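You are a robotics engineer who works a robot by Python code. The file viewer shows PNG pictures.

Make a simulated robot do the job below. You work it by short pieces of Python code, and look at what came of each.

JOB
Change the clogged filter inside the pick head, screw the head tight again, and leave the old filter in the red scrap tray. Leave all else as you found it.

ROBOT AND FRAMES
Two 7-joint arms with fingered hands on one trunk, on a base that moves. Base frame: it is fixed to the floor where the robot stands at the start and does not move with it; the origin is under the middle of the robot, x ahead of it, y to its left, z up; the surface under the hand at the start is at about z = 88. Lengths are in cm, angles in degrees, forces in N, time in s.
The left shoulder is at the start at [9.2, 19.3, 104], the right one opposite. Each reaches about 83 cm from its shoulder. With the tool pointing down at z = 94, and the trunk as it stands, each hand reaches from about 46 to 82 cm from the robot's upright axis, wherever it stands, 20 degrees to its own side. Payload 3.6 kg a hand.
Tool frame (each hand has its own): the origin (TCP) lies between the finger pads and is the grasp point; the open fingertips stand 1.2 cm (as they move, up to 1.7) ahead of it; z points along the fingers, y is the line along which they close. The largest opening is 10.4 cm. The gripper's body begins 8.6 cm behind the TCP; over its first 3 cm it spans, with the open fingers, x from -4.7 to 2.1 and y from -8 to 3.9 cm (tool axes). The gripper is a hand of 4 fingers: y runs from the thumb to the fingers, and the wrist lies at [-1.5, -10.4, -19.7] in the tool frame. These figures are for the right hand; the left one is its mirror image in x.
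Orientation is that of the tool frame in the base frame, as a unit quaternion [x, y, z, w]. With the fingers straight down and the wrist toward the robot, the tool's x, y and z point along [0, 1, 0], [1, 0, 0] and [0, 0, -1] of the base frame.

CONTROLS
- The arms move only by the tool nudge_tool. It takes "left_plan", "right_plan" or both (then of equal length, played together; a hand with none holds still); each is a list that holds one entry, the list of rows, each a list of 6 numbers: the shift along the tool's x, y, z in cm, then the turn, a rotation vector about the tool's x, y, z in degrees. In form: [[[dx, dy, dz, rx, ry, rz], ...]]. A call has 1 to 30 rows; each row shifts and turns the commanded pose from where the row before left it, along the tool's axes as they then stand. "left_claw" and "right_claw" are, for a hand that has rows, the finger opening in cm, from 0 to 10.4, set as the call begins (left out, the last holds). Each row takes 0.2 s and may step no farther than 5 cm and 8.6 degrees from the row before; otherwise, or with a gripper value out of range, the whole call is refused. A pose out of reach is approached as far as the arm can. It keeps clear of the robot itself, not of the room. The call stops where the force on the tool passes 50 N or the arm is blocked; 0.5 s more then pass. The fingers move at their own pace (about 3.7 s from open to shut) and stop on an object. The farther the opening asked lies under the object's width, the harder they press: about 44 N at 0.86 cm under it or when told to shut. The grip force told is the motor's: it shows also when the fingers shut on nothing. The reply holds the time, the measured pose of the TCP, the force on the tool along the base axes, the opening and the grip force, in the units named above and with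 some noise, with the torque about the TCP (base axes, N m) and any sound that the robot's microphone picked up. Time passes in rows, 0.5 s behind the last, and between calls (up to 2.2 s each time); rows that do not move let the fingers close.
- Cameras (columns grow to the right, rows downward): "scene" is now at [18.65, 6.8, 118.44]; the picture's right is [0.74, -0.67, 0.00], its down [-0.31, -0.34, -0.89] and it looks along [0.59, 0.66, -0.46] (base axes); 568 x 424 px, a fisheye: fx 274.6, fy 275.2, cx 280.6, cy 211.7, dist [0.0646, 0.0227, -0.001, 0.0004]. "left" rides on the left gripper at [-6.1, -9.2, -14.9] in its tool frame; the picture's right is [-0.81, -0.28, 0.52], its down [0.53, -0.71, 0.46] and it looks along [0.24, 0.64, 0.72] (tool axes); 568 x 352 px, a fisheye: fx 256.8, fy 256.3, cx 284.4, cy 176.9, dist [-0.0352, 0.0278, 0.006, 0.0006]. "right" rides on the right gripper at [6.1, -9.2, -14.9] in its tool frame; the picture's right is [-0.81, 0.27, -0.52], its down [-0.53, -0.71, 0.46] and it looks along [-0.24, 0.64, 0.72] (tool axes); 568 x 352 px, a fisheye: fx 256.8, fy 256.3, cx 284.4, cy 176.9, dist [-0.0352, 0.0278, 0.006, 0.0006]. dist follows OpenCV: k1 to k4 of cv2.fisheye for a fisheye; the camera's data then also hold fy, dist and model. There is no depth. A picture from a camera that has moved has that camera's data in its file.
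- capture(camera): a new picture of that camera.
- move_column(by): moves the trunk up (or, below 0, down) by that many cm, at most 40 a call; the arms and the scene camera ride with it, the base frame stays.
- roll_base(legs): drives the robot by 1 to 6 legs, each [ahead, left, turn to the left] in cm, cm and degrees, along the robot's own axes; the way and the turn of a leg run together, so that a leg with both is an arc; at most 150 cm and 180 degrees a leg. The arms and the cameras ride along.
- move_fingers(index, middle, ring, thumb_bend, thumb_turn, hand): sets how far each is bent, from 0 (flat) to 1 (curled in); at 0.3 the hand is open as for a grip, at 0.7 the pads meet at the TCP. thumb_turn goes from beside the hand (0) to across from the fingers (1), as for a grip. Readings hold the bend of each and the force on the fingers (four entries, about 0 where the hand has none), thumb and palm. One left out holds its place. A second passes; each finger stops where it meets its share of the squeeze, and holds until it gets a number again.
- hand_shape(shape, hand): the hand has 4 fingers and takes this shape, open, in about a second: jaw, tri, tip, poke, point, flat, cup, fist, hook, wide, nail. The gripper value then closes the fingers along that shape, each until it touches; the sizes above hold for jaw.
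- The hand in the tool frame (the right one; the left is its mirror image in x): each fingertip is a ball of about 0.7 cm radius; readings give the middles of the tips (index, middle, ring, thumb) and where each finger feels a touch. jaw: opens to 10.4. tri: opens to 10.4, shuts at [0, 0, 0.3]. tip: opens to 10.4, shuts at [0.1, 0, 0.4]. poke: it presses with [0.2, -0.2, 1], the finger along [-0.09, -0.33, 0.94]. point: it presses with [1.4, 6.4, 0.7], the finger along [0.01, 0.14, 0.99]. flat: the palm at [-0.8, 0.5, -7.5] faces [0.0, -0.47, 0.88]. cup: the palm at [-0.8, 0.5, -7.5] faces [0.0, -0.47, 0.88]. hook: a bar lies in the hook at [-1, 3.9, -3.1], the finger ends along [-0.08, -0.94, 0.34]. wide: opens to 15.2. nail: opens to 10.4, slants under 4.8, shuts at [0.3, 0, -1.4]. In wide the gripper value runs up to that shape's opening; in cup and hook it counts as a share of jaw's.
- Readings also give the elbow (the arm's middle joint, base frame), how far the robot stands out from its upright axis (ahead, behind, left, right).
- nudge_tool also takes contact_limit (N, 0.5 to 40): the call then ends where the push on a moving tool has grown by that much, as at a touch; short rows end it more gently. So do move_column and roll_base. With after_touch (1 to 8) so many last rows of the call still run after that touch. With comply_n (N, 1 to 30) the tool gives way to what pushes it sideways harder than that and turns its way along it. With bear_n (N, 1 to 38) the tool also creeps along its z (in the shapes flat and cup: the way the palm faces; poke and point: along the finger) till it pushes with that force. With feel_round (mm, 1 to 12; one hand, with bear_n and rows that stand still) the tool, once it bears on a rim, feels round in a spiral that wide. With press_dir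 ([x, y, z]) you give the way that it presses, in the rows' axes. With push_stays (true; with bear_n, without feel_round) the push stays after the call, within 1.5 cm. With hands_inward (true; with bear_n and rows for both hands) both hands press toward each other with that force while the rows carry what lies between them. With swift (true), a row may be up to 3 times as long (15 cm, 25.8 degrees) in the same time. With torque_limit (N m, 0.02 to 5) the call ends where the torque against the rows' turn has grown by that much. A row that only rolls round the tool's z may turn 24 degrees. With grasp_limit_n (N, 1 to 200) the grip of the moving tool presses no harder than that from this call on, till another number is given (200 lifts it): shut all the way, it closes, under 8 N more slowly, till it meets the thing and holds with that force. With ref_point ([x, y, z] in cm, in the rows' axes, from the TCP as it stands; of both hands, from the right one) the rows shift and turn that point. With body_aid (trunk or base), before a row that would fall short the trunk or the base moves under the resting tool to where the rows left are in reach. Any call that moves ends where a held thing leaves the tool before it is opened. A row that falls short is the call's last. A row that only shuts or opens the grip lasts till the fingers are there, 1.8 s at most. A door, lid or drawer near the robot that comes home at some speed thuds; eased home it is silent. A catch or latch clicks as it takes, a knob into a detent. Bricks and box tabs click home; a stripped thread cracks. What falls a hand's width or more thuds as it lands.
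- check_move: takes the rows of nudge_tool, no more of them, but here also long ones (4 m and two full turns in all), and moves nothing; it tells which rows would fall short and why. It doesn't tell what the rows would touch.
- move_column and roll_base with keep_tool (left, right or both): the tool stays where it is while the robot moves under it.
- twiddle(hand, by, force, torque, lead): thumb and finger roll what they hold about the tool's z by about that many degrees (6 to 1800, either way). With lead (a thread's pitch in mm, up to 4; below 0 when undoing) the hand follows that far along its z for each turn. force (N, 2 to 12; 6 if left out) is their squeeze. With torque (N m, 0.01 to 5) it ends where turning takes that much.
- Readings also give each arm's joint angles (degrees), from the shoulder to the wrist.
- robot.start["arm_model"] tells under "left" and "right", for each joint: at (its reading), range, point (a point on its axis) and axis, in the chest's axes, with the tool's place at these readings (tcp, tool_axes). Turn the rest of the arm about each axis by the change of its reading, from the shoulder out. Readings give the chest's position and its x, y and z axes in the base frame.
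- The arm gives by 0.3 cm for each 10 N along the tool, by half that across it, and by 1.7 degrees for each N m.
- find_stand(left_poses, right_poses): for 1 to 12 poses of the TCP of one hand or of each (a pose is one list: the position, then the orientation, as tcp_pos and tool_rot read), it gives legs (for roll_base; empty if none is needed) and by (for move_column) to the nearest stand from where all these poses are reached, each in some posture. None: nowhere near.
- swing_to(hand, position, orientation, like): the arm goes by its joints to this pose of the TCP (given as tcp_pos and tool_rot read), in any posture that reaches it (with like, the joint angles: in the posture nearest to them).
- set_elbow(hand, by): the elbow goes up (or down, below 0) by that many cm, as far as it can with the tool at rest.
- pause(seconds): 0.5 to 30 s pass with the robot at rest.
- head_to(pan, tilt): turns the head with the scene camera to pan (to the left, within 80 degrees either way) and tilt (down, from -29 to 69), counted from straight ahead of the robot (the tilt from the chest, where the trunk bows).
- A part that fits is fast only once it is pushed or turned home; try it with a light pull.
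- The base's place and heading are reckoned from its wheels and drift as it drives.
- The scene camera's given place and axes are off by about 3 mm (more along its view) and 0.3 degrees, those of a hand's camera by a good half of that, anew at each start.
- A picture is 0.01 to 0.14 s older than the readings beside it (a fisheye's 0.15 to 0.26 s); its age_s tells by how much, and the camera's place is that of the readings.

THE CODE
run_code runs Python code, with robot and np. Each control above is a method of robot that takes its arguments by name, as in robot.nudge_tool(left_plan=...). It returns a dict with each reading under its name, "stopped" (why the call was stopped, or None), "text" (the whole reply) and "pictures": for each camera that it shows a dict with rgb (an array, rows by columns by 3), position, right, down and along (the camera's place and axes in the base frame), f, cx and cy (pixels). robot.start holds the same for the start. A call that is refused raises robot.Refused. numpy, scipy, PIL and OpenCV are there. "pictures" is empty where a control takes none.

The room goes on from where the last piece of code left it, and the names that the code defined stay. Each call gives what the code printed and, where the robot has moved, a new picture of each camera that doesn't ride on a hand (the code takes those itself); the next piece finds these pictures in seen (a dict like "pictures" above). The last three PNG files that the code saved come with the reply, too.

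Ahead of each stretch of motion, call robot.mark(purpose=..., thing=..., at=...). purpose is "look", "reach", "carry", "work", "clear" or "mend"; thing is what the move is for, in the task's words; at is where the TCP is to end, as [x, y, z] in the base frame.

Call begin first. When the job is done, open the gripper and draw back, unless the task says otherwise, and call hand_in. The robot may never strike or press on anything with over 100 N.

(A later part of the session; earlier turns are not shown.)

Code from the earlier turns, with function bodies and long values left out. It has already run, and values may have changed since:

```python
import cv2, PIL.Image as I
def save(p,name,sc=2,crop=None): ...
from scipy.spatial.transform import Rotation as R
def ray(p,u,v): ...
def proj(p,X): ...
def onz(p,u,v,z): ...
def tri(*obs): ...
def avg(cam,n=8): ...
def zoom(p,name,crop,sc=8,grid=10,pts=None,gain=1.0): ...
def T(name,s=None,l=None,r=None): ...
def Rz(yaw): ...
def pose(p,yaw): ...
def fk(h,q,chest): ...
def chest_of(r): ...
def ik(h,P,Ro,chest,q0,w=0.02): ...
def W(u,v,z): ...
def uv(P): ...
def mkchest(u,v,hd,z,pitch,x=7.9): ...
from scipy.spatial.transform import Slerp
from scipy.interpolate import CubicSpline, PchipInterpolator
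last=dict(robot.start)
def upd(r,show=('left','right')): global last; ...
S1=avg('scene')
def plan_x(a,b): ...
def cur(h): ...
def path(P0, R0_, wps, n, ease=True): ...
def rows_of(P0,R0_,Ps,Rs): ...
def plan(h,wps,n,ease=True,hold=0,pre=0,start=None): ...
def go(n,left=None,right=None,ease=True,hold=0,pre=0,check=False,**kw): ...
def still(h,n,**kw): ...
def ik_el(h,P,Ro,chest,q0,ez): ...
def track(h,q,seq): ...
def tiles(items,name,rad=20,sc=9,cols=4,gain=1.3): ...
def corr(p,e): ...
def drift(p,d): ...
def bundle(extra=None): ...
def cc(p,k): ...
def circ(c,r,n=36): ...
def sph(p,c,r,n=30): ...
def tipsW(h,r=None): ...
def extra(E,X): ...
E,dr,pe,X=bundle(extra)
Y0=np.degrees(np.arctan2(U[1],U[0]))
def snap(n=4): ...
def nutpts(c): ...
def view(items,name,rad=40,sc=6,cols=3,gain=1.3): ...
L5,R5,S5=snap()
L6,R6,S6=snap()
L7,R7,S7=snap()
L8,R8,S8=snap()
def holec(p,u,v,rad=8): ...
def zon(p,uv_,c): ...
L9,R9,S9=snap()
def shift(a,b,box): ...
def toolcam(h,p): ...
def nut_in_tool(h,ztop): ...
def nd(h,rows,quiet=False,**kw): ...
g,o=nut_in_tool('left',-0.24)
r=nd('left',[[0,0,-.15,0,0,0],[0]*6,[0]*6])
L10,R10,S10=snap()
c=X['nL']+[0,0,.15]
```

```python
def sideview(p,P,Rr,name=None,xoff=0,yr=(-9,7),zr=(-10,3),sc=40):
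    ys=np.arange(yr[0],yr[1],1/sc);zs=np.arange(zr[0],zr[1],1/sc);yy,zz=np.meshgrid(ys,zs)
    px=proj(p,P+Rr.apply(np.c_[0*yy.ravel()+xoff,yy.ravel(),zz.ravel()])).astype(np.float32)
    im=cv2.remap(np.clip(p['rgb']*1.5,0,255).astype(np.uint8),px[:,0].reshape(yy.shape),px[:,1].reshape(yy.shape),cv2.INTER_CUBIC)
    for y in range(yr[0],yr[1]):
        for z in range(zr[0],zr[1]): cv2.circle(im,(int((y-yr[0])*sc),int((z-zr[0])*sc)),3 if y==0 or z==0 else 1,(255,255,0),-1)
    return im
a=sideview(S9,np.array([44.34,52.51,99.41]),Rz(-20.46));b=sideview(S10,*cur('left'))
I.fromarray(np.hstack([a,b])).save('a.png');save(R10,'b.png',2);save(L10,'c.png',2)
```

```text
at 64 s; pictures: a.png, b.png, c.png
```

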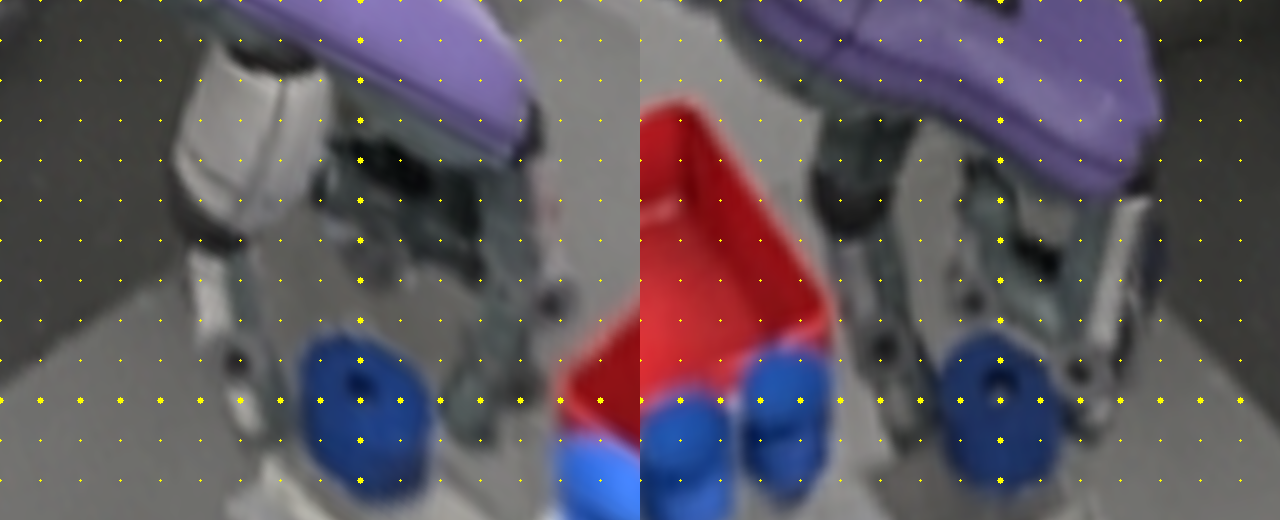

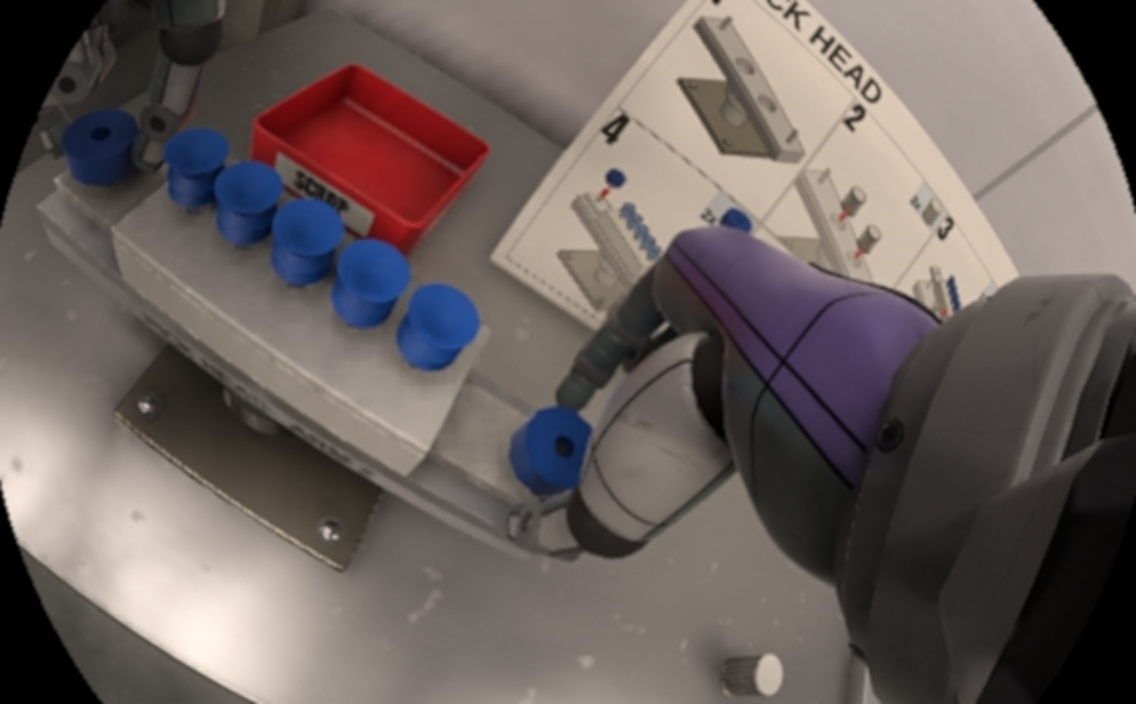

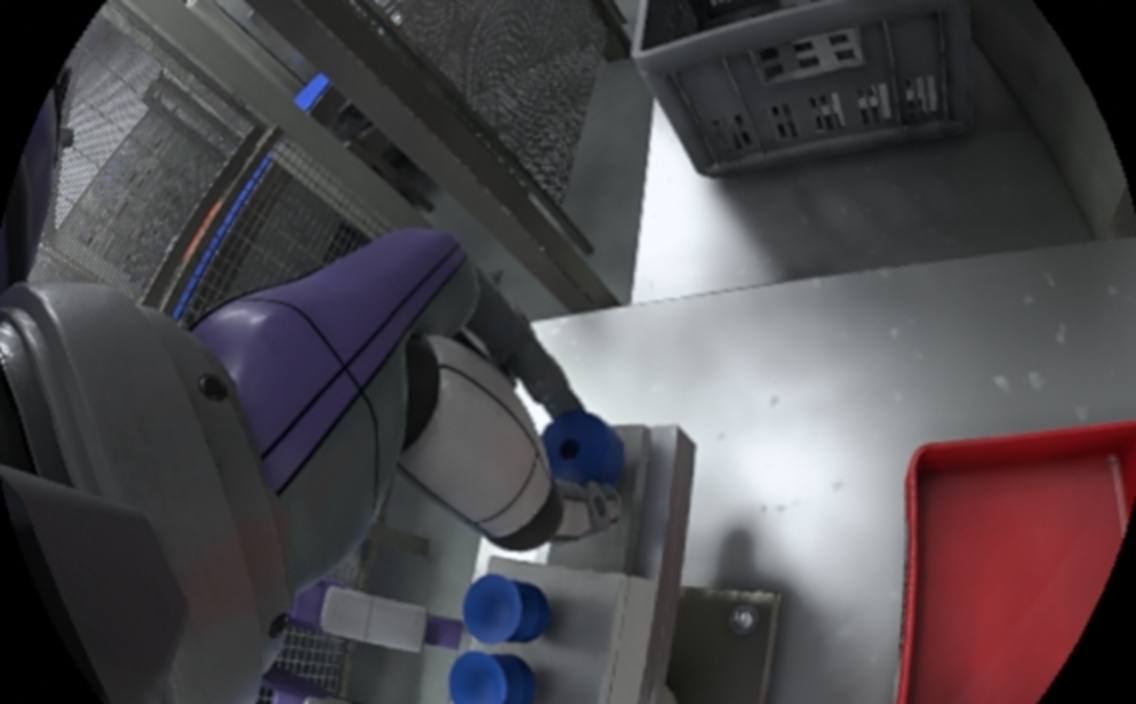

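```python
for a in [(L10,210,78),(L10,242,62)]:
    for b in [(S1,119,60),(S1,139,60)]:
        print('post',uv(plan_x(a,(drift(cc(b[0],'S'),dr),b[1],b[2]))[0]))
def roll(tot):
    n=int(np.ceil(abs(tot)/24))+1;w=np.r_[.5,np.ones(n-2),.5];return [[0,0,0,0,0,tot*x/w.sum()] for x in w]
ZR=[0]*6
def undo_stroke(h,ang=120,pull=0.2,pitch=0.11,down=None,f=6,adj=(0,0)):
    nd(h,[ZR]+roll(ang),claw=3.7)
    nd(h,[[adj[0],adj[1],pull-pitch*ang/360 if down is None else down,0,0,0],ZR,ZR,ZR,ZR]+roll(-ang),claw=2.0,grasp_limit_n=f)
    r=nd(h,[[0,0,-pull,0,0,0],ZR,ZR])
    print('   in tool',nut_in_tool(h,-0.3))
    return r
for i in range(3):
    r=undo_stroke('left',down=0.12 if i==0 else None,adj=(0,-0.06) if i==0 else (0,0))
    b=avg('right',3);s=shift(R5,b,(70,75,130,130));hb=np.array([50.1,66])+s
    for k in range(3):hb=holec(b,*hb)
    print('NUT',uv(zon(R5,hb-s,X['nL'])))
    if r['stopped'] or r['left_mean force'][2]>-1.0: break
```

```text
post [-14.62  30.34 102.25]
post [-11.67  27.41 103.68]
post [-12.42  35.26  99.88]
post [ -9.53  31.46 101.73]
66.5 None [ 0.11 10.97 99.39] [-0.12 -0.34  0.01] F [0.0, -0.4, 0.8] Tz -0.03 op 3.61 g 0.1 [0.0, 0.0, 0.1, 0.0, 0.1, 0.1] {}
69.2 None [-0.04 10.99 99.16] [  0.11  -0.02 120.11] F [-2.6, -0.1, 0.3] Tz -0.02 op 2.62 g 6.0 [6.6, 0.1, 0.0, 0.1, 4.5, 0.1] {'left_touch': [[0.0, 1.51, 0.42], None, None, [0.01, -1.5, 0.29]]}
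69.9 None [-0.03 11.01 99.2 ] [  0.13   0.1  120.  ] F [-2.4, -1.4, -2.1] Tz -0.02 op 2.64 g 6.3 [5.8, 0.0, 0.0, 0.0, 4.8, 0.0] {'left_mean force': [-2.55, -0.8, -1.81], 'left_touch': [[-0.03, 1.48, 0.38], None, None, [0.0, -1.47, 0.25]]}
   in tool (array([283.92, 223.9 ]), array([ 0.23,  0.05, -0.3 ]))
NUT [-0.07 11.05 99.52]
72.5 None [-0.15 11.   99.6 ] [ 0.21 -0.47  0.1 ] F [-0.3, -0.4, -0.5] Tz -0.02 op 3.67 g 0.1 [0.0, 0.0, 0.0, 0.1, 0.1, 0.1] {}
75.2 None [-0.21 11.11 99.33] [ -0.1    0.13 120.11] F [-2.0, -1.7, 1.1] Tz -0.02 op 2.8 g 6.2 [4.8, 0.0, 0.0, 0.0, 5.3, 0.0] {'left_touch': [[0.04, 1.5, 0.35], None, None, [-0.1, -1.55, 0.26]]}
75.9 None [-0.22 11.09 99.37] [  0.02   0.11 120.  ] F [-1.5, -1.4, -2.2] Tz -0.04 op 2.84 g 5.7 [4.9, 0.0, 0.0, 0.1, 5.2, 0.0] {'left_mean force': [-2.35, -2.06, -2.28], 'left_touch': [[0.11, 1.58, 0.48], None, None, [-0.1, -1.65, 0.28]]}
   in tool (array([285.22, 224.01]), array([ 0.13, -0.02, -0.3 ]))
NUT [-0.1  11.07 99.51]
78.4 None [-0.05 11.17 99.53] [-0.05 -0.25 -0.15] F [-0.1, -0.1, 1.0] Tz 0.0 op 3.77 g 0.1 [0.0, 0.1, 0.0, 0.1, 0.1, 0.0] {}
81.1 None [-0.16 11.02 99.15] [  0.02   0.11 120.  ] F [-2.2, -1.1, -0.4] Tz -0.03 op 2.67 g 6.1 [5.3, 0.0, 0.0, 0.0, 4.8, 0.0] {'left_touch': [[0.01, 1.44, 0.43], None, None, [0.07, -1.51, 0.18]]}
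81.7 None [ 0.02 11.04 99.41] [  0.02   0.11 119.9 ] F [-3.3, -0.3, -3.0] Tz 0.01 op 2.66 g 6.3 [4.9, 0.1, 0.0, 0.1, 4.3, 0.0] {'left_mean force': [-2.38, -1.05, -2.45], 'left_touch': [[-0.01, 1.38, 0.43], None, None, [-0.02, -1.48, 0.18]]}
   in tool (array([284.16, 225.04]), array([ 0.24, -0.05, -0.3 ]))
NUT [-0.08 11.06 99.61]
at 82 s; pictures: scene
```

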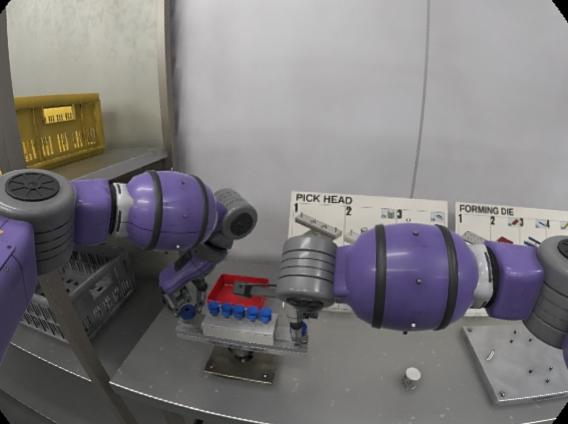

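```python
turnsL=820
def nutLz():
    b=avg('right',3);s=shift(R5,b,(70,75,130,130));hb=np.array([50.1,65])+s
    for k in range(4):hb=holec(b,*hb)
    return uv(zon(R5,hb-s,X['nL']))
for i in range(5):
    r=undo_stroke('left',pitch=0.1,adj=(0,-0.05) if i==0 else (0,0));turnsL+=120
    print('NUT',turnsL,nutLz())
    if r['stopped'] or r['left_mean force'][2]>-1.2: break
```

```text
84.5 None [ 0.03 11.05 99.48] [-0.13 -0.34  0.1 ] F [0.7, -0.2, 0.0] Tz -0.01 op 3.56 g 0.0 [0.0, 0.1, 0.1, 0.1, 0.0, 0.0] {}
87.2 None [-0.15 11.1  99.25] [ -0.21   0.15 120.26] F [-0.1, -0.3, 0.5] Tz -0.02 op 2.81 g 2.5 [4.6, 0.0, 0.0, 0.0, 4.8, 0.0] {'left_touch': [[0.06, 1.56, 0.45], None, None, [-0.05, -1.61, 0.27]]}
88.3 None [-0.07 10.89 99.28] [ -0.1    0.13 120.  ] F [-1.5, -0.3, -1.7] Tz -0.03 op 2.87 g 5.9 [2.6, 0.1, 0.0, 0.0, 2.9, 0.1] {'left_mean force': [-0.95, -0.87, -2.16], 'left_touch': [[0.03, 1.55, 0.32], None, None, [-0.03, -1.59, 0.32]]}
   in tool (array([284.55, 223.87]), array([ 0.18,  0.02, -0.3 ]))
NUT 940 [-0.1  11.07 99.64]
90.8 None [-0.16 11.05 99.56] [-0.14 -0.18 -0.47] F [-0.2, -0.7, -0.1] Tz -0.01 op 3.83 g 0.0 [0.0, 0.0, 0.0, 0.1, 0.1, 0.0] {}
93.4 None [-0.19 11.09 99.37] [  0.02   0.11 120.11] F [-1.2, -1.6, 0.8] Tz -0.01 op 2.92 g 5.5 [4.8, 0.1, 0.1, 0.0, 4.9, 0.0] {'left_touch': [[-0.08, 1.52, 0.38], None, None, [0.07, -1.52, 0.23]]}
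94.1 None [-0.17 11.1  99.42] [  0.02   0.11 119.86] F [-2.6, -1.2, -0.6] Tz -0.04 op 2.92 g 5.6 [5.0, 0.0, 0.0, 0.0, 4.2, 0.1] {'left_mean force': [-1.28, -0.84, -1.52], 'left_touch': [[-0.13, 1.54, 0.37], None, None, [0.02, -1.51, 0.17]]}
   in tool (array([284.13, 223.99]), array([ 0.21,  0.03, -0.3 ]))
NUT 1060 [-0.12 11.08 99.67]
96.6 None [-0.16 10.95 99.58] [ 0.02 -0.16 -0.06] F [0.2, 0.3, -0.1] Tz -0.01 op 3.91 g 0.0 [0.0, 0.0, 0.0, 0.1, 0.0, 0.0] {}
99.2 None [-0.12 11.02 99.21] [ -0.34   0.05 120.37] F [-2.4, -0.7, 0.4] Tz -0.06 op 2.75 g 5.3 [5.8, 0.0, 0.0, 0.0, 5.1, 0.0] {'left_touch': [[0.15, 1.5, 0.49], None, None, [0.04, -1.58, 0.21]]}
100.0 None [-0.18 11.02 99.42] [ -0.23   0.03 120.  ] F [-3.2, -0.7, -1.3] Tz -0.05 op 2.61 g 5.9 [6.0, 0.0, 0.1, 0.1, 4.8, 0.0] {'left_mean force': [-3.05, 0.04, -1.57], 'left_touch': [[0.08, 1.49, 0.41], None, None, [-0.06, -1.54, 0.3]]}
   in tool (array([283.51, 223.72]), array([ 0.25,  0.08, -0.3 ]))
NUT 1180 [-0.11 11.07 99.71]
102.6 None [-0.03 11.02 99.59] [ 0.05 -0.48 -0.15] F [0.3, -1.1, -0.5] Tz -0.01 op 3.58 g 0.2 [0.0, 0.0, 0.0, 0.0, 0.1, 0.1] {}
105.3 None [-0.08 11.04 99.26] [ -0.34   0.05 120.26] F [-0.6, 1.7, 0.7] Tz -0.04 op 2.62 g 5.9 [6.9, 0.1, 0.0, 0.0, 4.6, 0.0] {'left_touch': [[0.03, 1.53, 0.43], None, None, [-0.04, -1.55, 0.27]]}
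105.9 None [-0.03 11.06 99.37] [ -0.11   0.02 120.  ] F [-1.0, 0.9, -2.6] Tz -0.05 op 2.55 g 6.2 [5.4, 0.1, 0.0, 0.0, 4.8, 0.1] {'left_mean force': [-0.73, 0.88, -2.77], 'left_touch': [[0.0, 1.43, 0.44], None, None, [-0.12, -1.54, 0.3]]}
   in tool (array([283.83, 224.08]), array([ 0.24,  0.04, -0.3 ]))
NUT 1300 [-0.11 11.08 99.73]
108.8 None [-0.06 11.04 99.67] [-0.04 -0.41 -0.06] F [0.8, 0.4, 0.4] Tz 0.01 op 3.59 g 0.0 [0.0, 0.1, 0.0, 0.1, 0.0, 0.0] {}
111.4 None [-0.08 10.98 99.54] [  0.02   0.11 119.9 ] F [-2.2, 0.2, 0.8] Tz -0.02 op 2.65 g 6.0 [6.2, 0.1, 0.0, 0.1, 5.0, 0.2] {'left_touch': [[0.04, 1.58, 0.36], None, None, [-0.06, -1.62, 0.28]]}
112.1 None [-0.21 11.04 99.48] [  0.23  -0.03 119.9 ] F [-2.8, -1.4, -3.5] Tz -0.03 op 2.59 g 5.9 [5.3, 0.1, 0.1, 0.0, 4.6, 0.0] {'left_mean force': [-2.77, -1.15, -3.37], 'left_touch': [[0.13, 1.69, 0.37], None, None, [-0.08, -1.66, 0.27]]}
   in tool (array([284.05, 223.44]), array([ 0.2 ,  0.08, -0.3 ]))
NUT 1420 [-0.11 11.08 99.77]
at 112 s; pictures: scene
```

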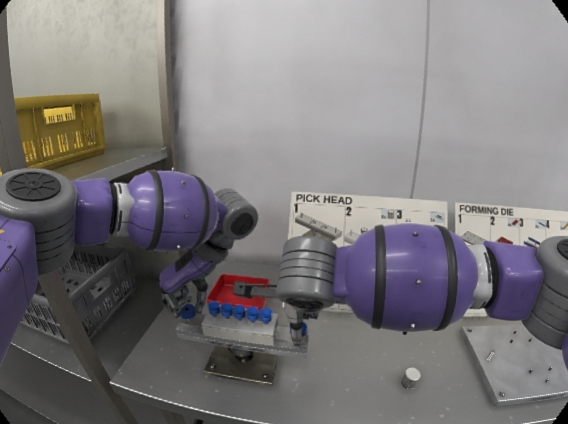

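```python
zprev=nutLz()[2]
for i in range(6):
    r=undo_stroke('left',pitch=0.1);turnsL+=120
    z=nutLz();print('NUT',turnsL,z)
    if r['stopped'] or r['left_mean force'][2]>-1.0 or z[2]-zprev>0.11: break
    zprev=z[2]
```

```text
115.2 None [-0.24 10.99 99.6 ] [ 0.02 -0.16  0.01] F [-0.5, -0.6, 0.0] Tz 0.01 op 3.54 g 0.0 [0.0, 0.0, 0.0, 0.0, 0.1, 0.0] {}
117.9 None [-0.22 11.1  99.44] [ -0.21   0.15 120.11] F [-1.4, 0.1, 1.1] Tz -0.03 op 2.75 g 6.3 [5.8, 0.0, 0.0, 0.1, 4.9, 0.0] {'left_touch': [[-0.15, 1.31, 0.36], None, None, [0.01, -1.62, 0.28]]}
118.5 None [-0.09 11.12 99.55] [ -0.1    0.13 119.9 ] F [-1.7, -0.2, -0.5] Tz -0.01 op 2.74 g 6.2 [6.3, 0.0, 0.1, 0.0, 4.1, 0.0] {'left_mean force': [-2.52, 0.43, -0.21], 'left_touch': [[-0.01, 1.44, 0.32], None, None, [0.04, -1.49, 0.23]]}
   in tool (array([284.29, 223.64]), array([ 0.19,  0.05, -0.3 ]))
NUT 1540 [-0.   11.02 99.93]
at 119 s; pictures: scene
```

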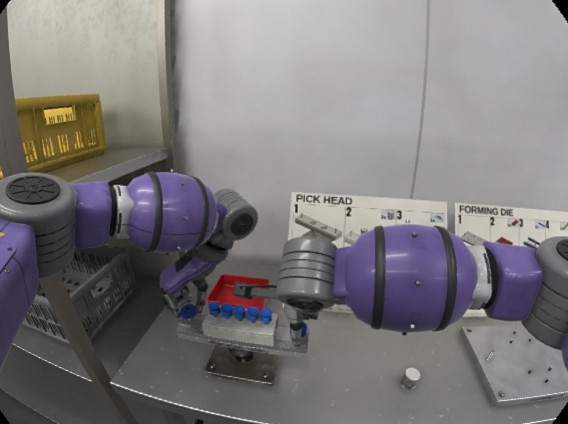

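```python
robot.mark(purpose='carry',thing='left thumb nut',at=list(W(-9.3,9.5,89.7)))
P,Rr=cur('left');d=Rr.inv().apply([-0.04,0,0])
r=nd('left',[[d[0],d[1],-.3,0,0,0]]+[[0,0,-.5,0,0,0]]*5,contact_limit=5)
print(nut_in_tool('left',-0.3))
L11,R11,S11=snap()
c=np.array(r['left_tcp_pos'])+[0,0,.3]
view([(p,c-[0,0,2],nutpts(c)) for p in (L11,R11,S11)],'a.png',40,6,gain=1.8)
```

```text
120.1 None [ -0.09  11.06 102.32] [ -0.1    0.13 119.9 ] F [0.3, -0.4, 0.0] Tz -0.03 op 2.77 g 5.8 [5.1, 0.1, 0.0, 0.0, 5.1, 0.1] {'left_touch': [[-0.01, 1.36, 0.37], None, None, [0.08, -1.52, 0.33]]}
(array([284.41, 223.62]), array([ 0.18,  0.05, -0.3 ]))
at 120 s; pictures: scene, a.png
```

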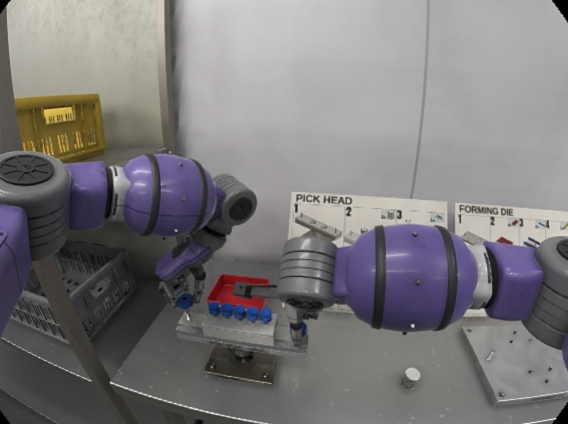

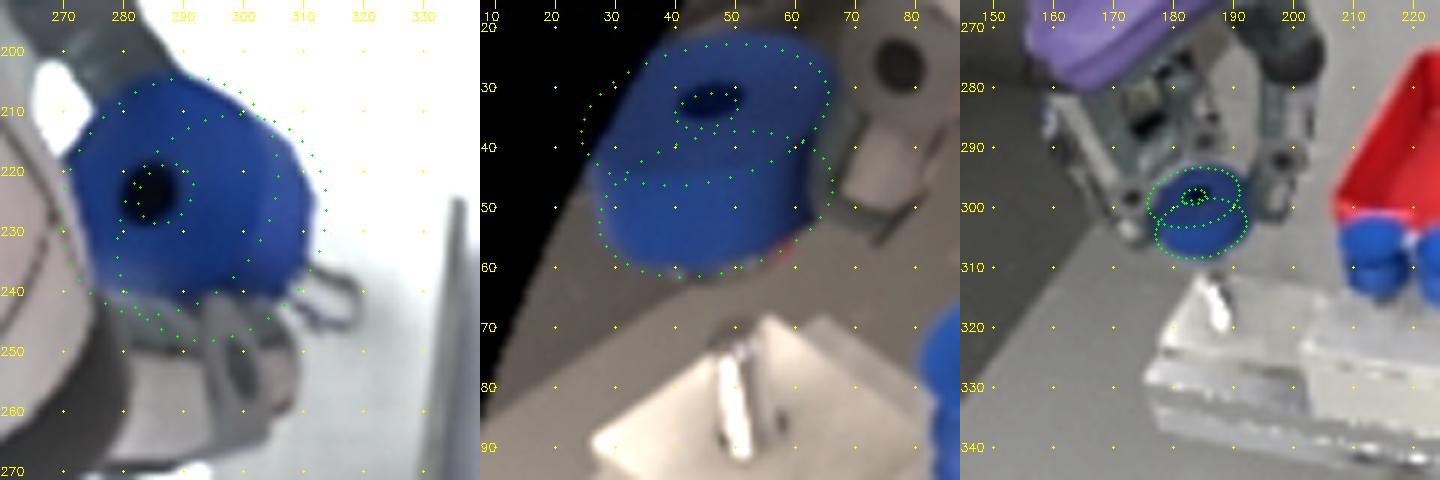

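```python
POST=W(-13,28.5,0)
def segd(a,b,c,d):
    t=np.linspace(0,1,12)[:,None];A=a+(b-a)*t;B=c+(d-c)*t;return np.linalg.norm(A[:,None]-B[None],axis=2).min()
def caps(h,q,ch):
    P,Ro,pts=fk(h,q,ch);s=1 if h=='right' else -1;T_=lambda x,y,z:P+Ro@np.array([x*s,y,z]);el,wr=pts[3],pts[5]
    return {'cam':(T_(6.3,-9.7,-15.8),T_(2,-8,-15),2.2),'wrist':(wr,T_(-1.2,-5,-13),4.5),'hand':(T_(-1.2,-4,-11),T_(-1.2,2,-7),3.6),'fing':(T_(-.5,0,-5),T_(-.5,0,-2),4),'fore':(el+(wr-el)*.45,el+(wr-el)*.7,6.3),'elb':(el,el+(wr-el)*.4,4.5)}
def sim(n,left=None,right=None):
    ch=chest_of(last);Q={}
    for h,w in (('left',left),('right',right)):
        q=np.array(last[h+'_joint angles'])
        if w:
            Ps,Rs=path(*cur(h),w,n);o=track(h,q,[(Ps[i],Rs[i].as_matrix(),ch) for i in range(n)]);Q[h]=[x[0] for x in o];print(h,'end q',o[-1][0].round(),'max err',round(max(x[1] for x in o),2),'elbow',o[-1][2])
        else: Q[h]=[q]*n
    pm=[];am=[]
    for i in range(n):
        a=caps('left',Q['left'][i],ch);b=caps('right',Q['right'][i],ch)
        pm.append(min(segd(v[0]*[1,1,0],v[1]*[1,1,0],POST,POST)-v[2]-1 for v in a.values()))
        am.append(min((segd(x[0],x[1],y[0],y[1])-x[2]-y[2],k,l,i) for k,x in a.items() for l,y in b.items()))
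    print('post',np.array(pm).round(1));print('arms',min(am))
def Yr(a): return Rz(Y0+a)
wp=[(W(-1,11.3,103.5),Yr(40)),(W(-8,11.2,101.5),Yr(5)),(W(-9.5,11,96),Yr(0)),(W(-9.5,11,90.6),Yr(0))]
sim(26,left=wp);go(26,left=wp,check=True);print(np.abs(plan('left',wp,26)[0]).max(0))
```

```text
left end q [ 136.   74. -138.  131.   36.  -52.   81.] max err 0.0 elbow [-35.79  33.3  122.72]
post [7.7 7.6 7.4 7.2 7.  6.8 6.7 6.6 6.7 6.5 5.8 5.5 5.7 6.2 6.8 7.4 7.7 8.  8.2 8.3 8.3 8.2 8.1 8.  8.  7.9]
arms (np.float64(3.158819844634939), 'cam', 'cam', 12)
every row is in reach
left fingertips at the last pose, as now bent (base frame): [[37.1, 50.9, 90.3], [34.9, 51.3, 96.6], [34.3, 52.8, 97.2], [33.2, 50.0, 90.6]]
[ 0.66  1.36  1.82  0.01  0.02 10.28]
at 120 s; pictures: scene
```

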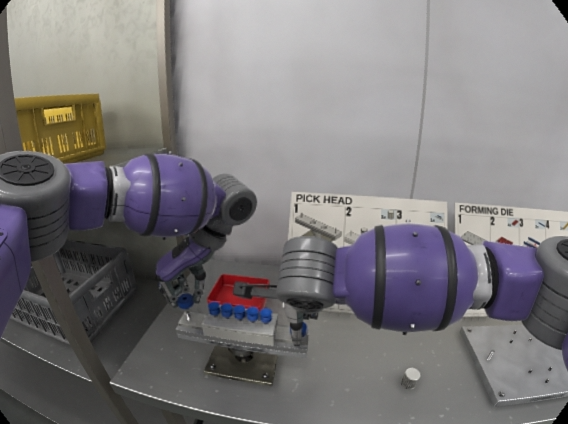

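```python
def path(P0,R0_,wps,n,ease=True):
    Ps=np.array([P0]+[w[0] for w in wps]);Rs=R.concatenate([R0_]+[w[1] for w in wps])
    d=np.hypot(np.linalg.norm(np.diff(Ps,axis=0),axis=1),0.33*np.degrees((Rs[:-1].inv()*Rs[1:]).magnitude()))+1e-4
    s=np.r_[0,np.cumsum(d)];s/=s[-1]
    t=np.arange(1,n+1)/n
    if ease: t=0.25*t+0.75*(3*t**2-2*t**3)
    t=np.clip(t,0,1)
    return PchipInterpolator(s,Ps)(t),Slerp(s,Rs)(t)
print(np.abs(plan('left',wp,26)[0]).max(0))
r=go(26,left=wp)
print(nut_in_tool('left',-0.3))
L12,R12,S12=snap()
c=np.array(r['left_tcp_pos'])+[0,0,.4]
view([(p,c-[0,0,1],np.vstack([nutpts(c),circ(c*[1,1,0]+[0,0,88],.7,12)])) for p in (L12,R12,S12)],'a.png',30,8,gain=1.5)
```

```text
[0.78 1.6  2.22 0.01 0.02 8.21]
t 125.7 stopped: None
   left_touch : [[-0.07, 1.37, 0.45], None, None, [0.03, -1.64, 0.28]]
   left joints allow a turn about the tool's z of : [40.0, -110.0]
   stops so far : 2
  left pos [35.39 50.13 90.72] uv [-9.48 10.64 90.72] rot [-0.09 -0.07 13.24] F [1.1, 0.5, -0.1] T [-0.04, 0.0, -0.02] open 2.67 grip 6.3
     ff [5.1, 0.0, 0.1, 0.1, 5.0, 0.0] tips [[0.0, 1.88, 0.46], [0.92, -0.14, -5.86], [2.51, -0.44, -6.51], [0.05, -2.18, 0.28]] q [122.4, 76.5, -121.8, 131.3, 36.7, -55.9, 76.3] elbow [-36.74  33.4  120.82]
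(array([285.08, 223.95]), array([ 0.14, -0.01, -0.3 ]))
at 126 s; pictures: scene, a.png
```

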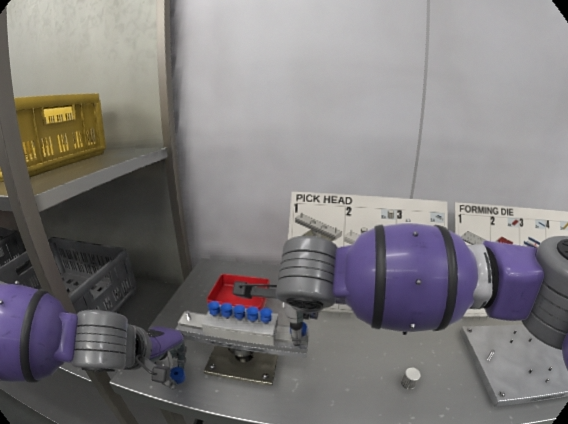

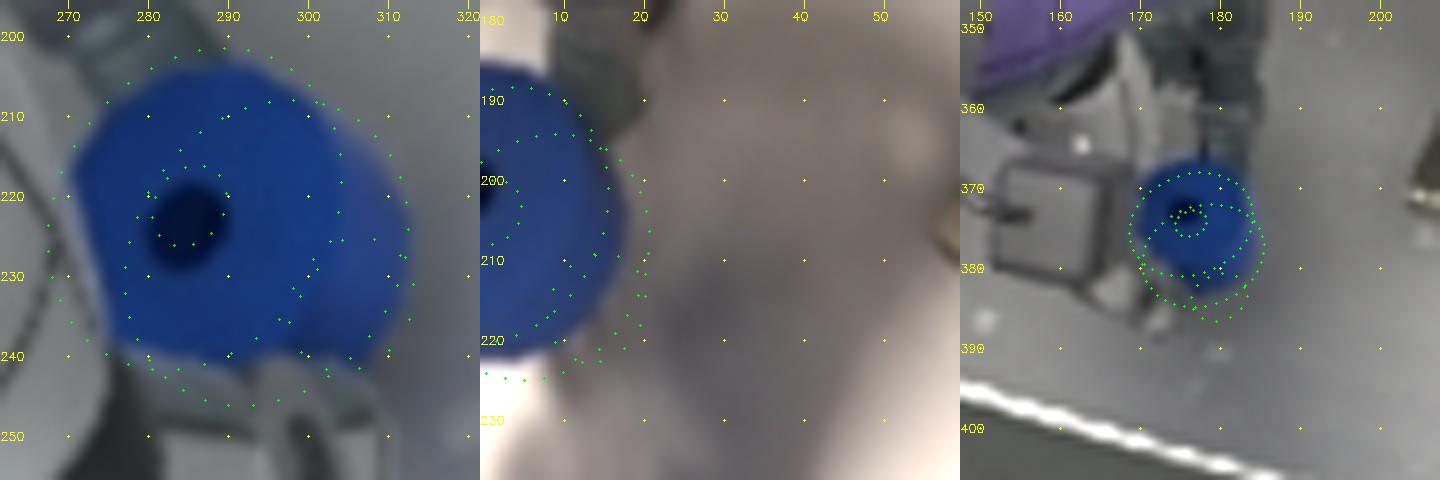

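```python
r=nd('left',[[0,0,.25,0,0,0]]*2+[[0,0,.12,0,0,0]]*9,contact_limit=2.5)
print(nut_in_tool('left',-0.3))
L12,R12,S12=snap()
c=np.array(r['left_tcp_pos'])+[0,0,.4]
view([(p,c-[0,0,1],np.vstack([nutpts(c),circ(c*[1,1,0]+[0,0,88],.7,12)])) for p in (L12,R12,S12)],'a.png',30,8,gain=1.5)
```

```text
128.2 stopped in row 10 (left hand): the force on the tool changed by as much as was asked; the commanded pose now lies on the row's line, as far along as the tool got [-9.47 10.95 89.65] [-0.09  0.07  0.42] F [1.3, -0.2, 0.4] Tz 0.01 op 2.43 g 6.4 [5.1, 0.1, 0.0, 0.0, 5.3, 0.1] {'left_touch': [[-0.02, 1.39, 0.44], None, None, [0.12, -1.63, 0.28]], 'stopped in row 10 (left hand)': "the force on the tool changed by as much as was asked; the commanded pose now lies on the row's line, as far along as the tool got"}
(array([283.8 , 223.71]), array([ 0.23,  0.07, -0.3 ]))
at 128 s; pictures: scene, a.png
```

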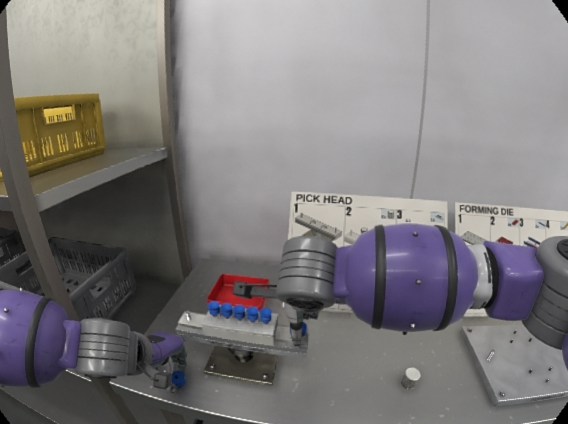

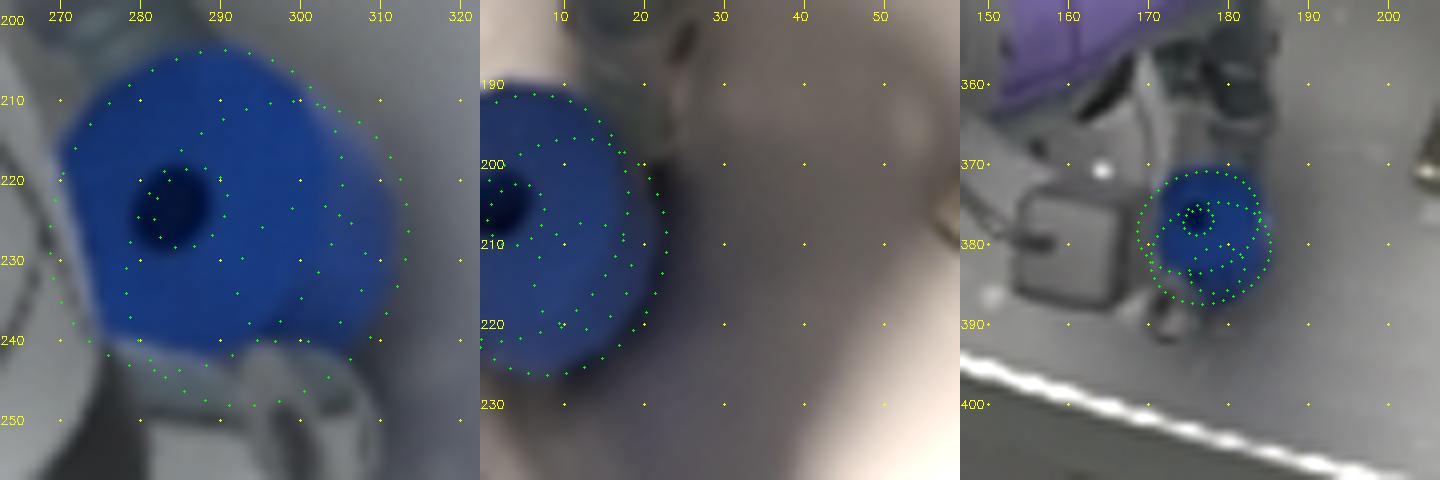

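```python
nutL_set=np.array(r['left_tcp_pos'])
robot.mark(purpose='clear',thing='left thumb nut',at=list(W(-13,15,101)))
nd('left',[ZR],claw=3.9)
wp=[(W(-9.5,10.95,92.5),Yr(0)),(W(-13,15,101),Yr(0))]
sim(10,left=wp)
go(10,left=wp)
L13,R13,S13=snap()
c=nutL_set+[0,0,.4]
view([(p,c-[0,0,1],np.vstack([nutpts(c)])) for p in (L13,R13,S13)],'a.png',30,8,gain=1.5)
save(L13,'b.png',2)
print(nut_in_tool('right',-.35))
print(robot.check_move(right_plan=[[[0,0,0,0,0,10]]*9])['text'])
print(robot.check_move(right_plan=[[[0,0,0,0,0,-10]]*7])['text'])
```

```text
129.6 None [-9.41 10.85 89.55] [-0.09  0.07  0.42] F [0.5, 0.1, -0.1] Tz 0.0 op 4.04 g 0.1 [0.0, 0.0, 0.0, 0.0, 0.0, 0.0] {'left_mean force': [0.16, 0.22, 0.22]}
left end q [ 137.   94. -112.  139.   61.  -67.   52.] max err 0.0 elbow [-45.34  35.41 120.16]
post [8.  8.1 8.2 8.4 8.6 9.  9.1 8.5 8.  7.7]
arms (np.float64(9.865239894222348), 'cam', 'cam', 3)
t 132.1 stopped: None
   left joints allow a turn about the tool's z of : [220.0, -110.0]
   stops so far : 2
  left pos [ 30.96  53.66 101.22] uv [-13.02  15.06 101.22] rot [-0.14  0.18 12.82] F [0.0, 0.4, 0.4] T [0.03, 0.0, 0.02] open 4.01 grip 0.1
     ff [0.0, 0.0, 0.1, 0.0, 0.0, 0.0] tips [[0.01, 2.75, 0.41], [0.99, -0.33, -4.78], [2.55, -0.76, -5.58], [-0.03, -2.76, 0.27]] q [133.6, 93.9, -108.2, 138.7, 61.6, -66.6, 51.7] elbow [-45.55  35.44 120.11]
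(array([281.41, 223.35]), array([-0.1 ,  0.09, -0.35]))
every row is in reach
right fingertips at the last pose, as now bent (base frame): [[50.0, 28.3, 98.5], [48.4, 31.2, 103.6], [46.8, 31.2, 104.4], [48.7, 33.9, 98.6]]
right hand would fall short: row 7 (row 7: joint 7 at its end (1 is at the shoulder); short by 0.0 cm and 10.0 degrees; another posture of the arm reaches the last pose; with body_aid the robot looks for a place from which the rows are in reach)
right fingertips at the last pose, as now bent (base frame): [[49.7, 33.8, 98.5], [50.2, 30.7, 103.6], [51.7, 30.1, 104.4], [49.0, 28.2, 98.6]]
at 132 s; pictures: scene, a.png, b.png
```

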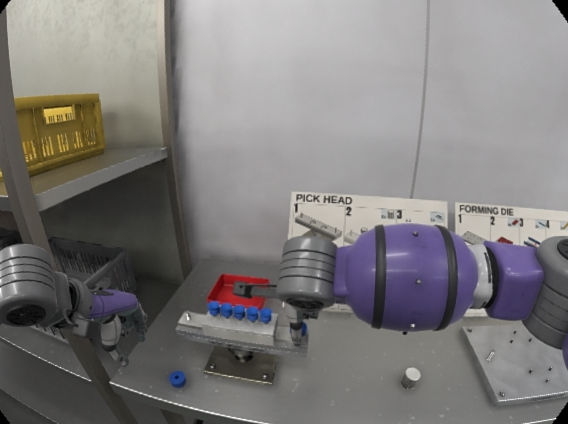

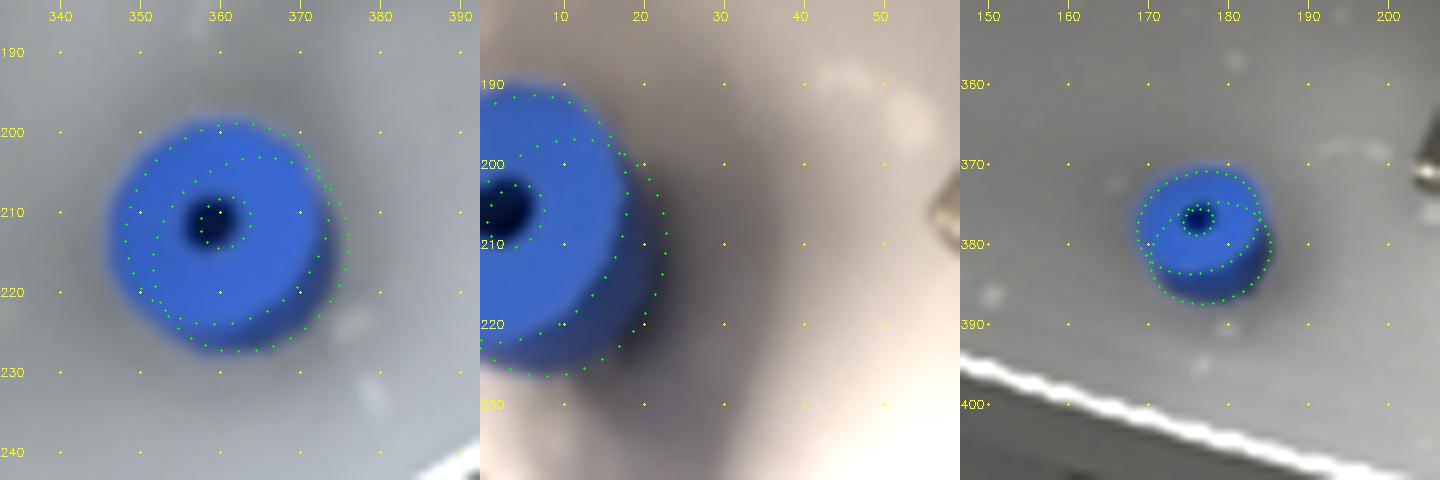

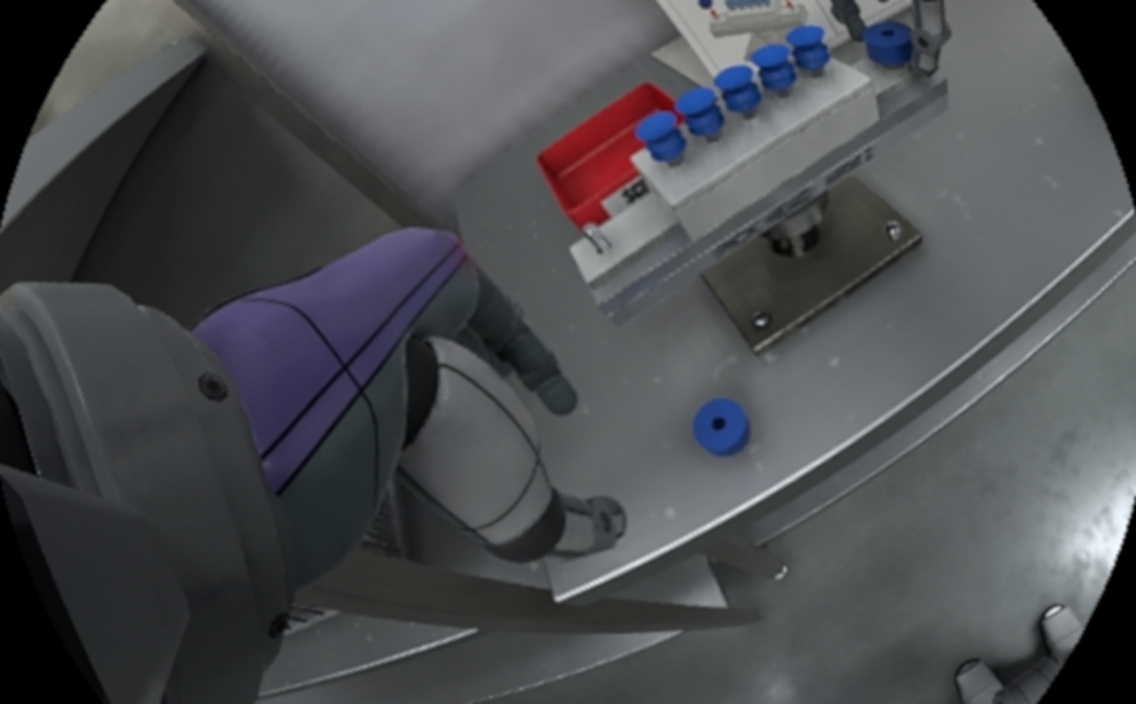

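```python
robot.mark(purpose='work',thing='right thumb nut (unscrew)',at=list(W(0,-11,99.3)))
nd('right',roll(90),claw=3.7)
print(nut_in_tool('right',-.35),last['right_joint angles'])
```

```text
133.6 None [ -0.19 -11.12  98.88] [  0.44   0.17 -90.52] F [-0.3, -0.3, 0.0] Tz 0.01 op 3.51 g 0.1 [0.1, 0.0, 0.1, 0.0, 0.0, 0.0] {}
(array([282.84, 221.69]), array([-0.17,  0.27, -0.35])) [117.0, -15.1, -100.6, 47.6, -99.7, 115.4, -31.9]
at 134 s; pictures: scene
```

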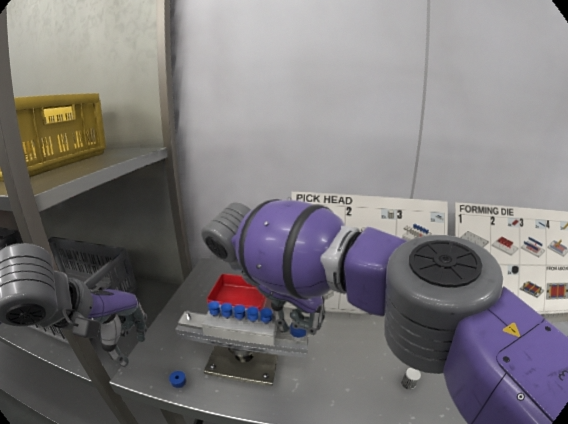

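```python
print(nut_in_tool('right',-.4))
nd('right',[ZR,ZR],claw=2.0,grasp_limit_n=25)
print(nut_in_tool('right',-.4))
for a in (3,4,5):
    r=nd('right',[[0,0,0,0,0,-a]]);print(nut_in_tool('right',-.4))
```

```text
(array([282.81, 221.75]), array([-0.15,  0.24, -0.4 ]))
134.9 None [ -0.15 -11.08  98.87] [  0.33   0.15 -90.18] F [1.7, 1.8, 0.0] Tz 0.02 op 2.44 g 11.8 [15.0, 0.1, 0.1, 0.0, 15.6, 0.0] {'right_mean force': [0.37, 0.51, 0.09], 'right_touch': [[0.18, 1.56, 0.46], None, None, [-0.23, -1.51, 0.35]]}
(array([283.2 , 223.12]), array([-0.21,  0.15, -0.4 ]))
135.5 None [ -0.05 -11.01  98.77] [  0.23   0.02 -87.18] F [0.9, 0.5, 1.6] Tz 0.03 op 2.55 g 11.2 [9.8, 0.0, 0.0, 0.0, 9.6, 0.0] {'right_touch': [[-0.02, 1.49, 0.4], None, None, [-0.19, -1.76, 0.33]]}
(array([284.16, 223.14]), array([-0.28,  0.19, -0.4 ]))
136.2 None [ -0.22 -11.    98.93] [  0.24  -0.1  -83.23] F [0.5, 1.0, 0.6] Tz 0.0 op 2.53 g 18.4 [11.3, 0.1, 0.1, 0.0, 11.6, 0.0] {'right_touch': [[0.03, 1.55, 0.33], None, None, [0.03, -1.66, 0.28]]}
(array([283.  , 222.71]), array([-0.18,  0.17, -0.4 ]))
136.9 None [ -0.21 -10.98  98.92] [  0.23  -0.11 -77.99] F [1.3, 1.8, 0.4] Tz 0.0 op 2.54 g 17.6 [10.3, 0.0, 0.0, 0.0, 11.0, 0.0] {'right_touch': [[-0.11, 1.63, 0.44], None, None, [0.08, -1.57, 0.29]]}
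(array([282.32, 221.87]), array([-0.11,  0.21, -0.4 ]))
at 137 s; pictures: scene
```

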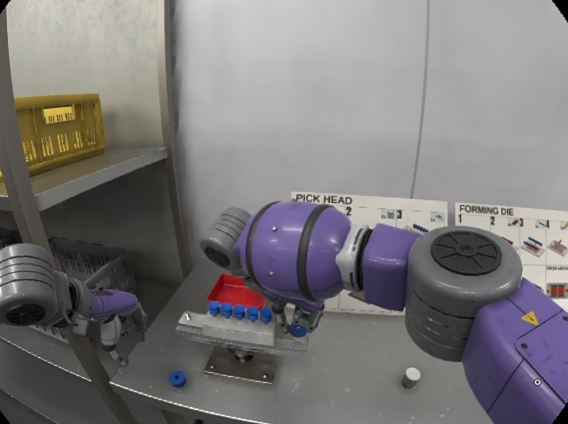

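```python
def blue_c(p,box):
    x0,y0,x1,y1=box;im=p['rgb'][y0:y1,x0:x1].astype(float);b=(im[...,2]-im[...,0])/(im.sum(2)+30);w=np.clip((b-0.08)/0.12,0,1)
    yy,xx=np.mgrid[y0:y1,x0:x1];return np.array([(w*xx).sum(),(w*yy).sum()])/w.sum()
Ra=avg('right',3)
r=nd('right',roll(-123));Rb=avg('right',3);turnsR=135
print(nut_in_tool('right',-.4))
def stroke(h,ang,dz,f=7,adj=(0,0),**kw):
    r=nd(h,[ZR]+roll(-ang),claw=3.7)
    if r['stopped']: return r
    return nd(h,[[adj[0],adj[1],dz,0,0,0],ZR,ZR,ZR,ZR]+roll(ang),claw=2.0,grasp_limit_n=f,**kw)
La=avg('left',4)
for i in range(2):
    r=stroke('right',-132,-0.037);turnsR+=132
    print(nut_in_tool('right',-.4))
    if r['stopped']:break
Lb=avg('left',4)
tiles([(Ra,280,225),(Rb,280,225),(avg('right',3),280,225),(L13,445,25),(La,445,25),(Lb,445,25)],'a.png',28,8,3,1.6)
for b in (L13,La,Lb):
    s=shift(L13,b,(330,20,420,80));hb=np.array([443.7,17.3])+s
    for k in range(3):hb=holec(b,*hb,5)
    print(s,hb-s,uv(zon(L13,hb-s,X['nR'])))
```

```text
138.8 None [ -0.31 -10.92  98.91] [-0.05 -0.16 45.14] F [-4.3, 0.3, 0.0] Tz 0.06 op 2.46 g 25.0 [19.7, 0.1, 0.0, 0.0, 20.8, 0.0] {'right_touch': [[0.19, 1.47, 0.44], None, None, [-0.35, -1.52, 0.28]]}
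(array([283.13, 222.13]), array([-0.18,  0.22, -0.4 ]))
142.8 None [ -0.18 -11.05  98.87] [  0.14  -0.33 -87.18] F [0.6, -0.1, 0.5] Tz 0.01 op 3.85 g 0.0 [0.0, 0.1, 0.0, 0.0, 0.1, 0.0] {}
146.3 None [ -0.23 -10.87  99.04] [-0.14 -0.47 45.25] F [-0.9, 1.8, 0.0] Tz -0.04 op 2.54 g 7.7 [6.6, 0.0, 0.1, 0.0, 6.3, 0.0] {'right_touch': [[0.04, 1.61, 0.36], None, None, [-0.04, -1.61, 0.26]]}
(array([284.41, 221.96]), array([-0.27,  0.29, -0.4 ]))
149.2 None [ -0.05 -11.02  99.03] [  0.22   0.13 -87.52] F [0.2, 0.1, -0.4] Tz 0.01 op 3.4 g 0.0 [0.0, 0.0, 0.0, 0.0, 0.0, 0.1] {}
152.5 None [ -0.06 -10.99  99.04] [-0.23 -0.52 44.78] F [-0.2, 0.8, 0.3] Tz -0.04 op 2.38 g 7.2 [7.1, 0.0, 0.0, 0.0, 6.3, 0.0] {'right_touch': [[-0.11, 1.53, 0.39], None, None, [0.19, -1.51, 0.27]]}
(array([282.9 , 221.25]), array([-0.14,  0.28, -0.4 ]))
[0. 0.] [445.46  10.31] [ -0.14 -11.16 100.16]
[-0.45 -0.35] [441.44  11.04] [  0.2  -10.79 100.11]
[ 0.23 -0.27] [441.35   7.67] [  0.15 -10.84 100.57]
at 153 s; pictures: scene, a.png
```

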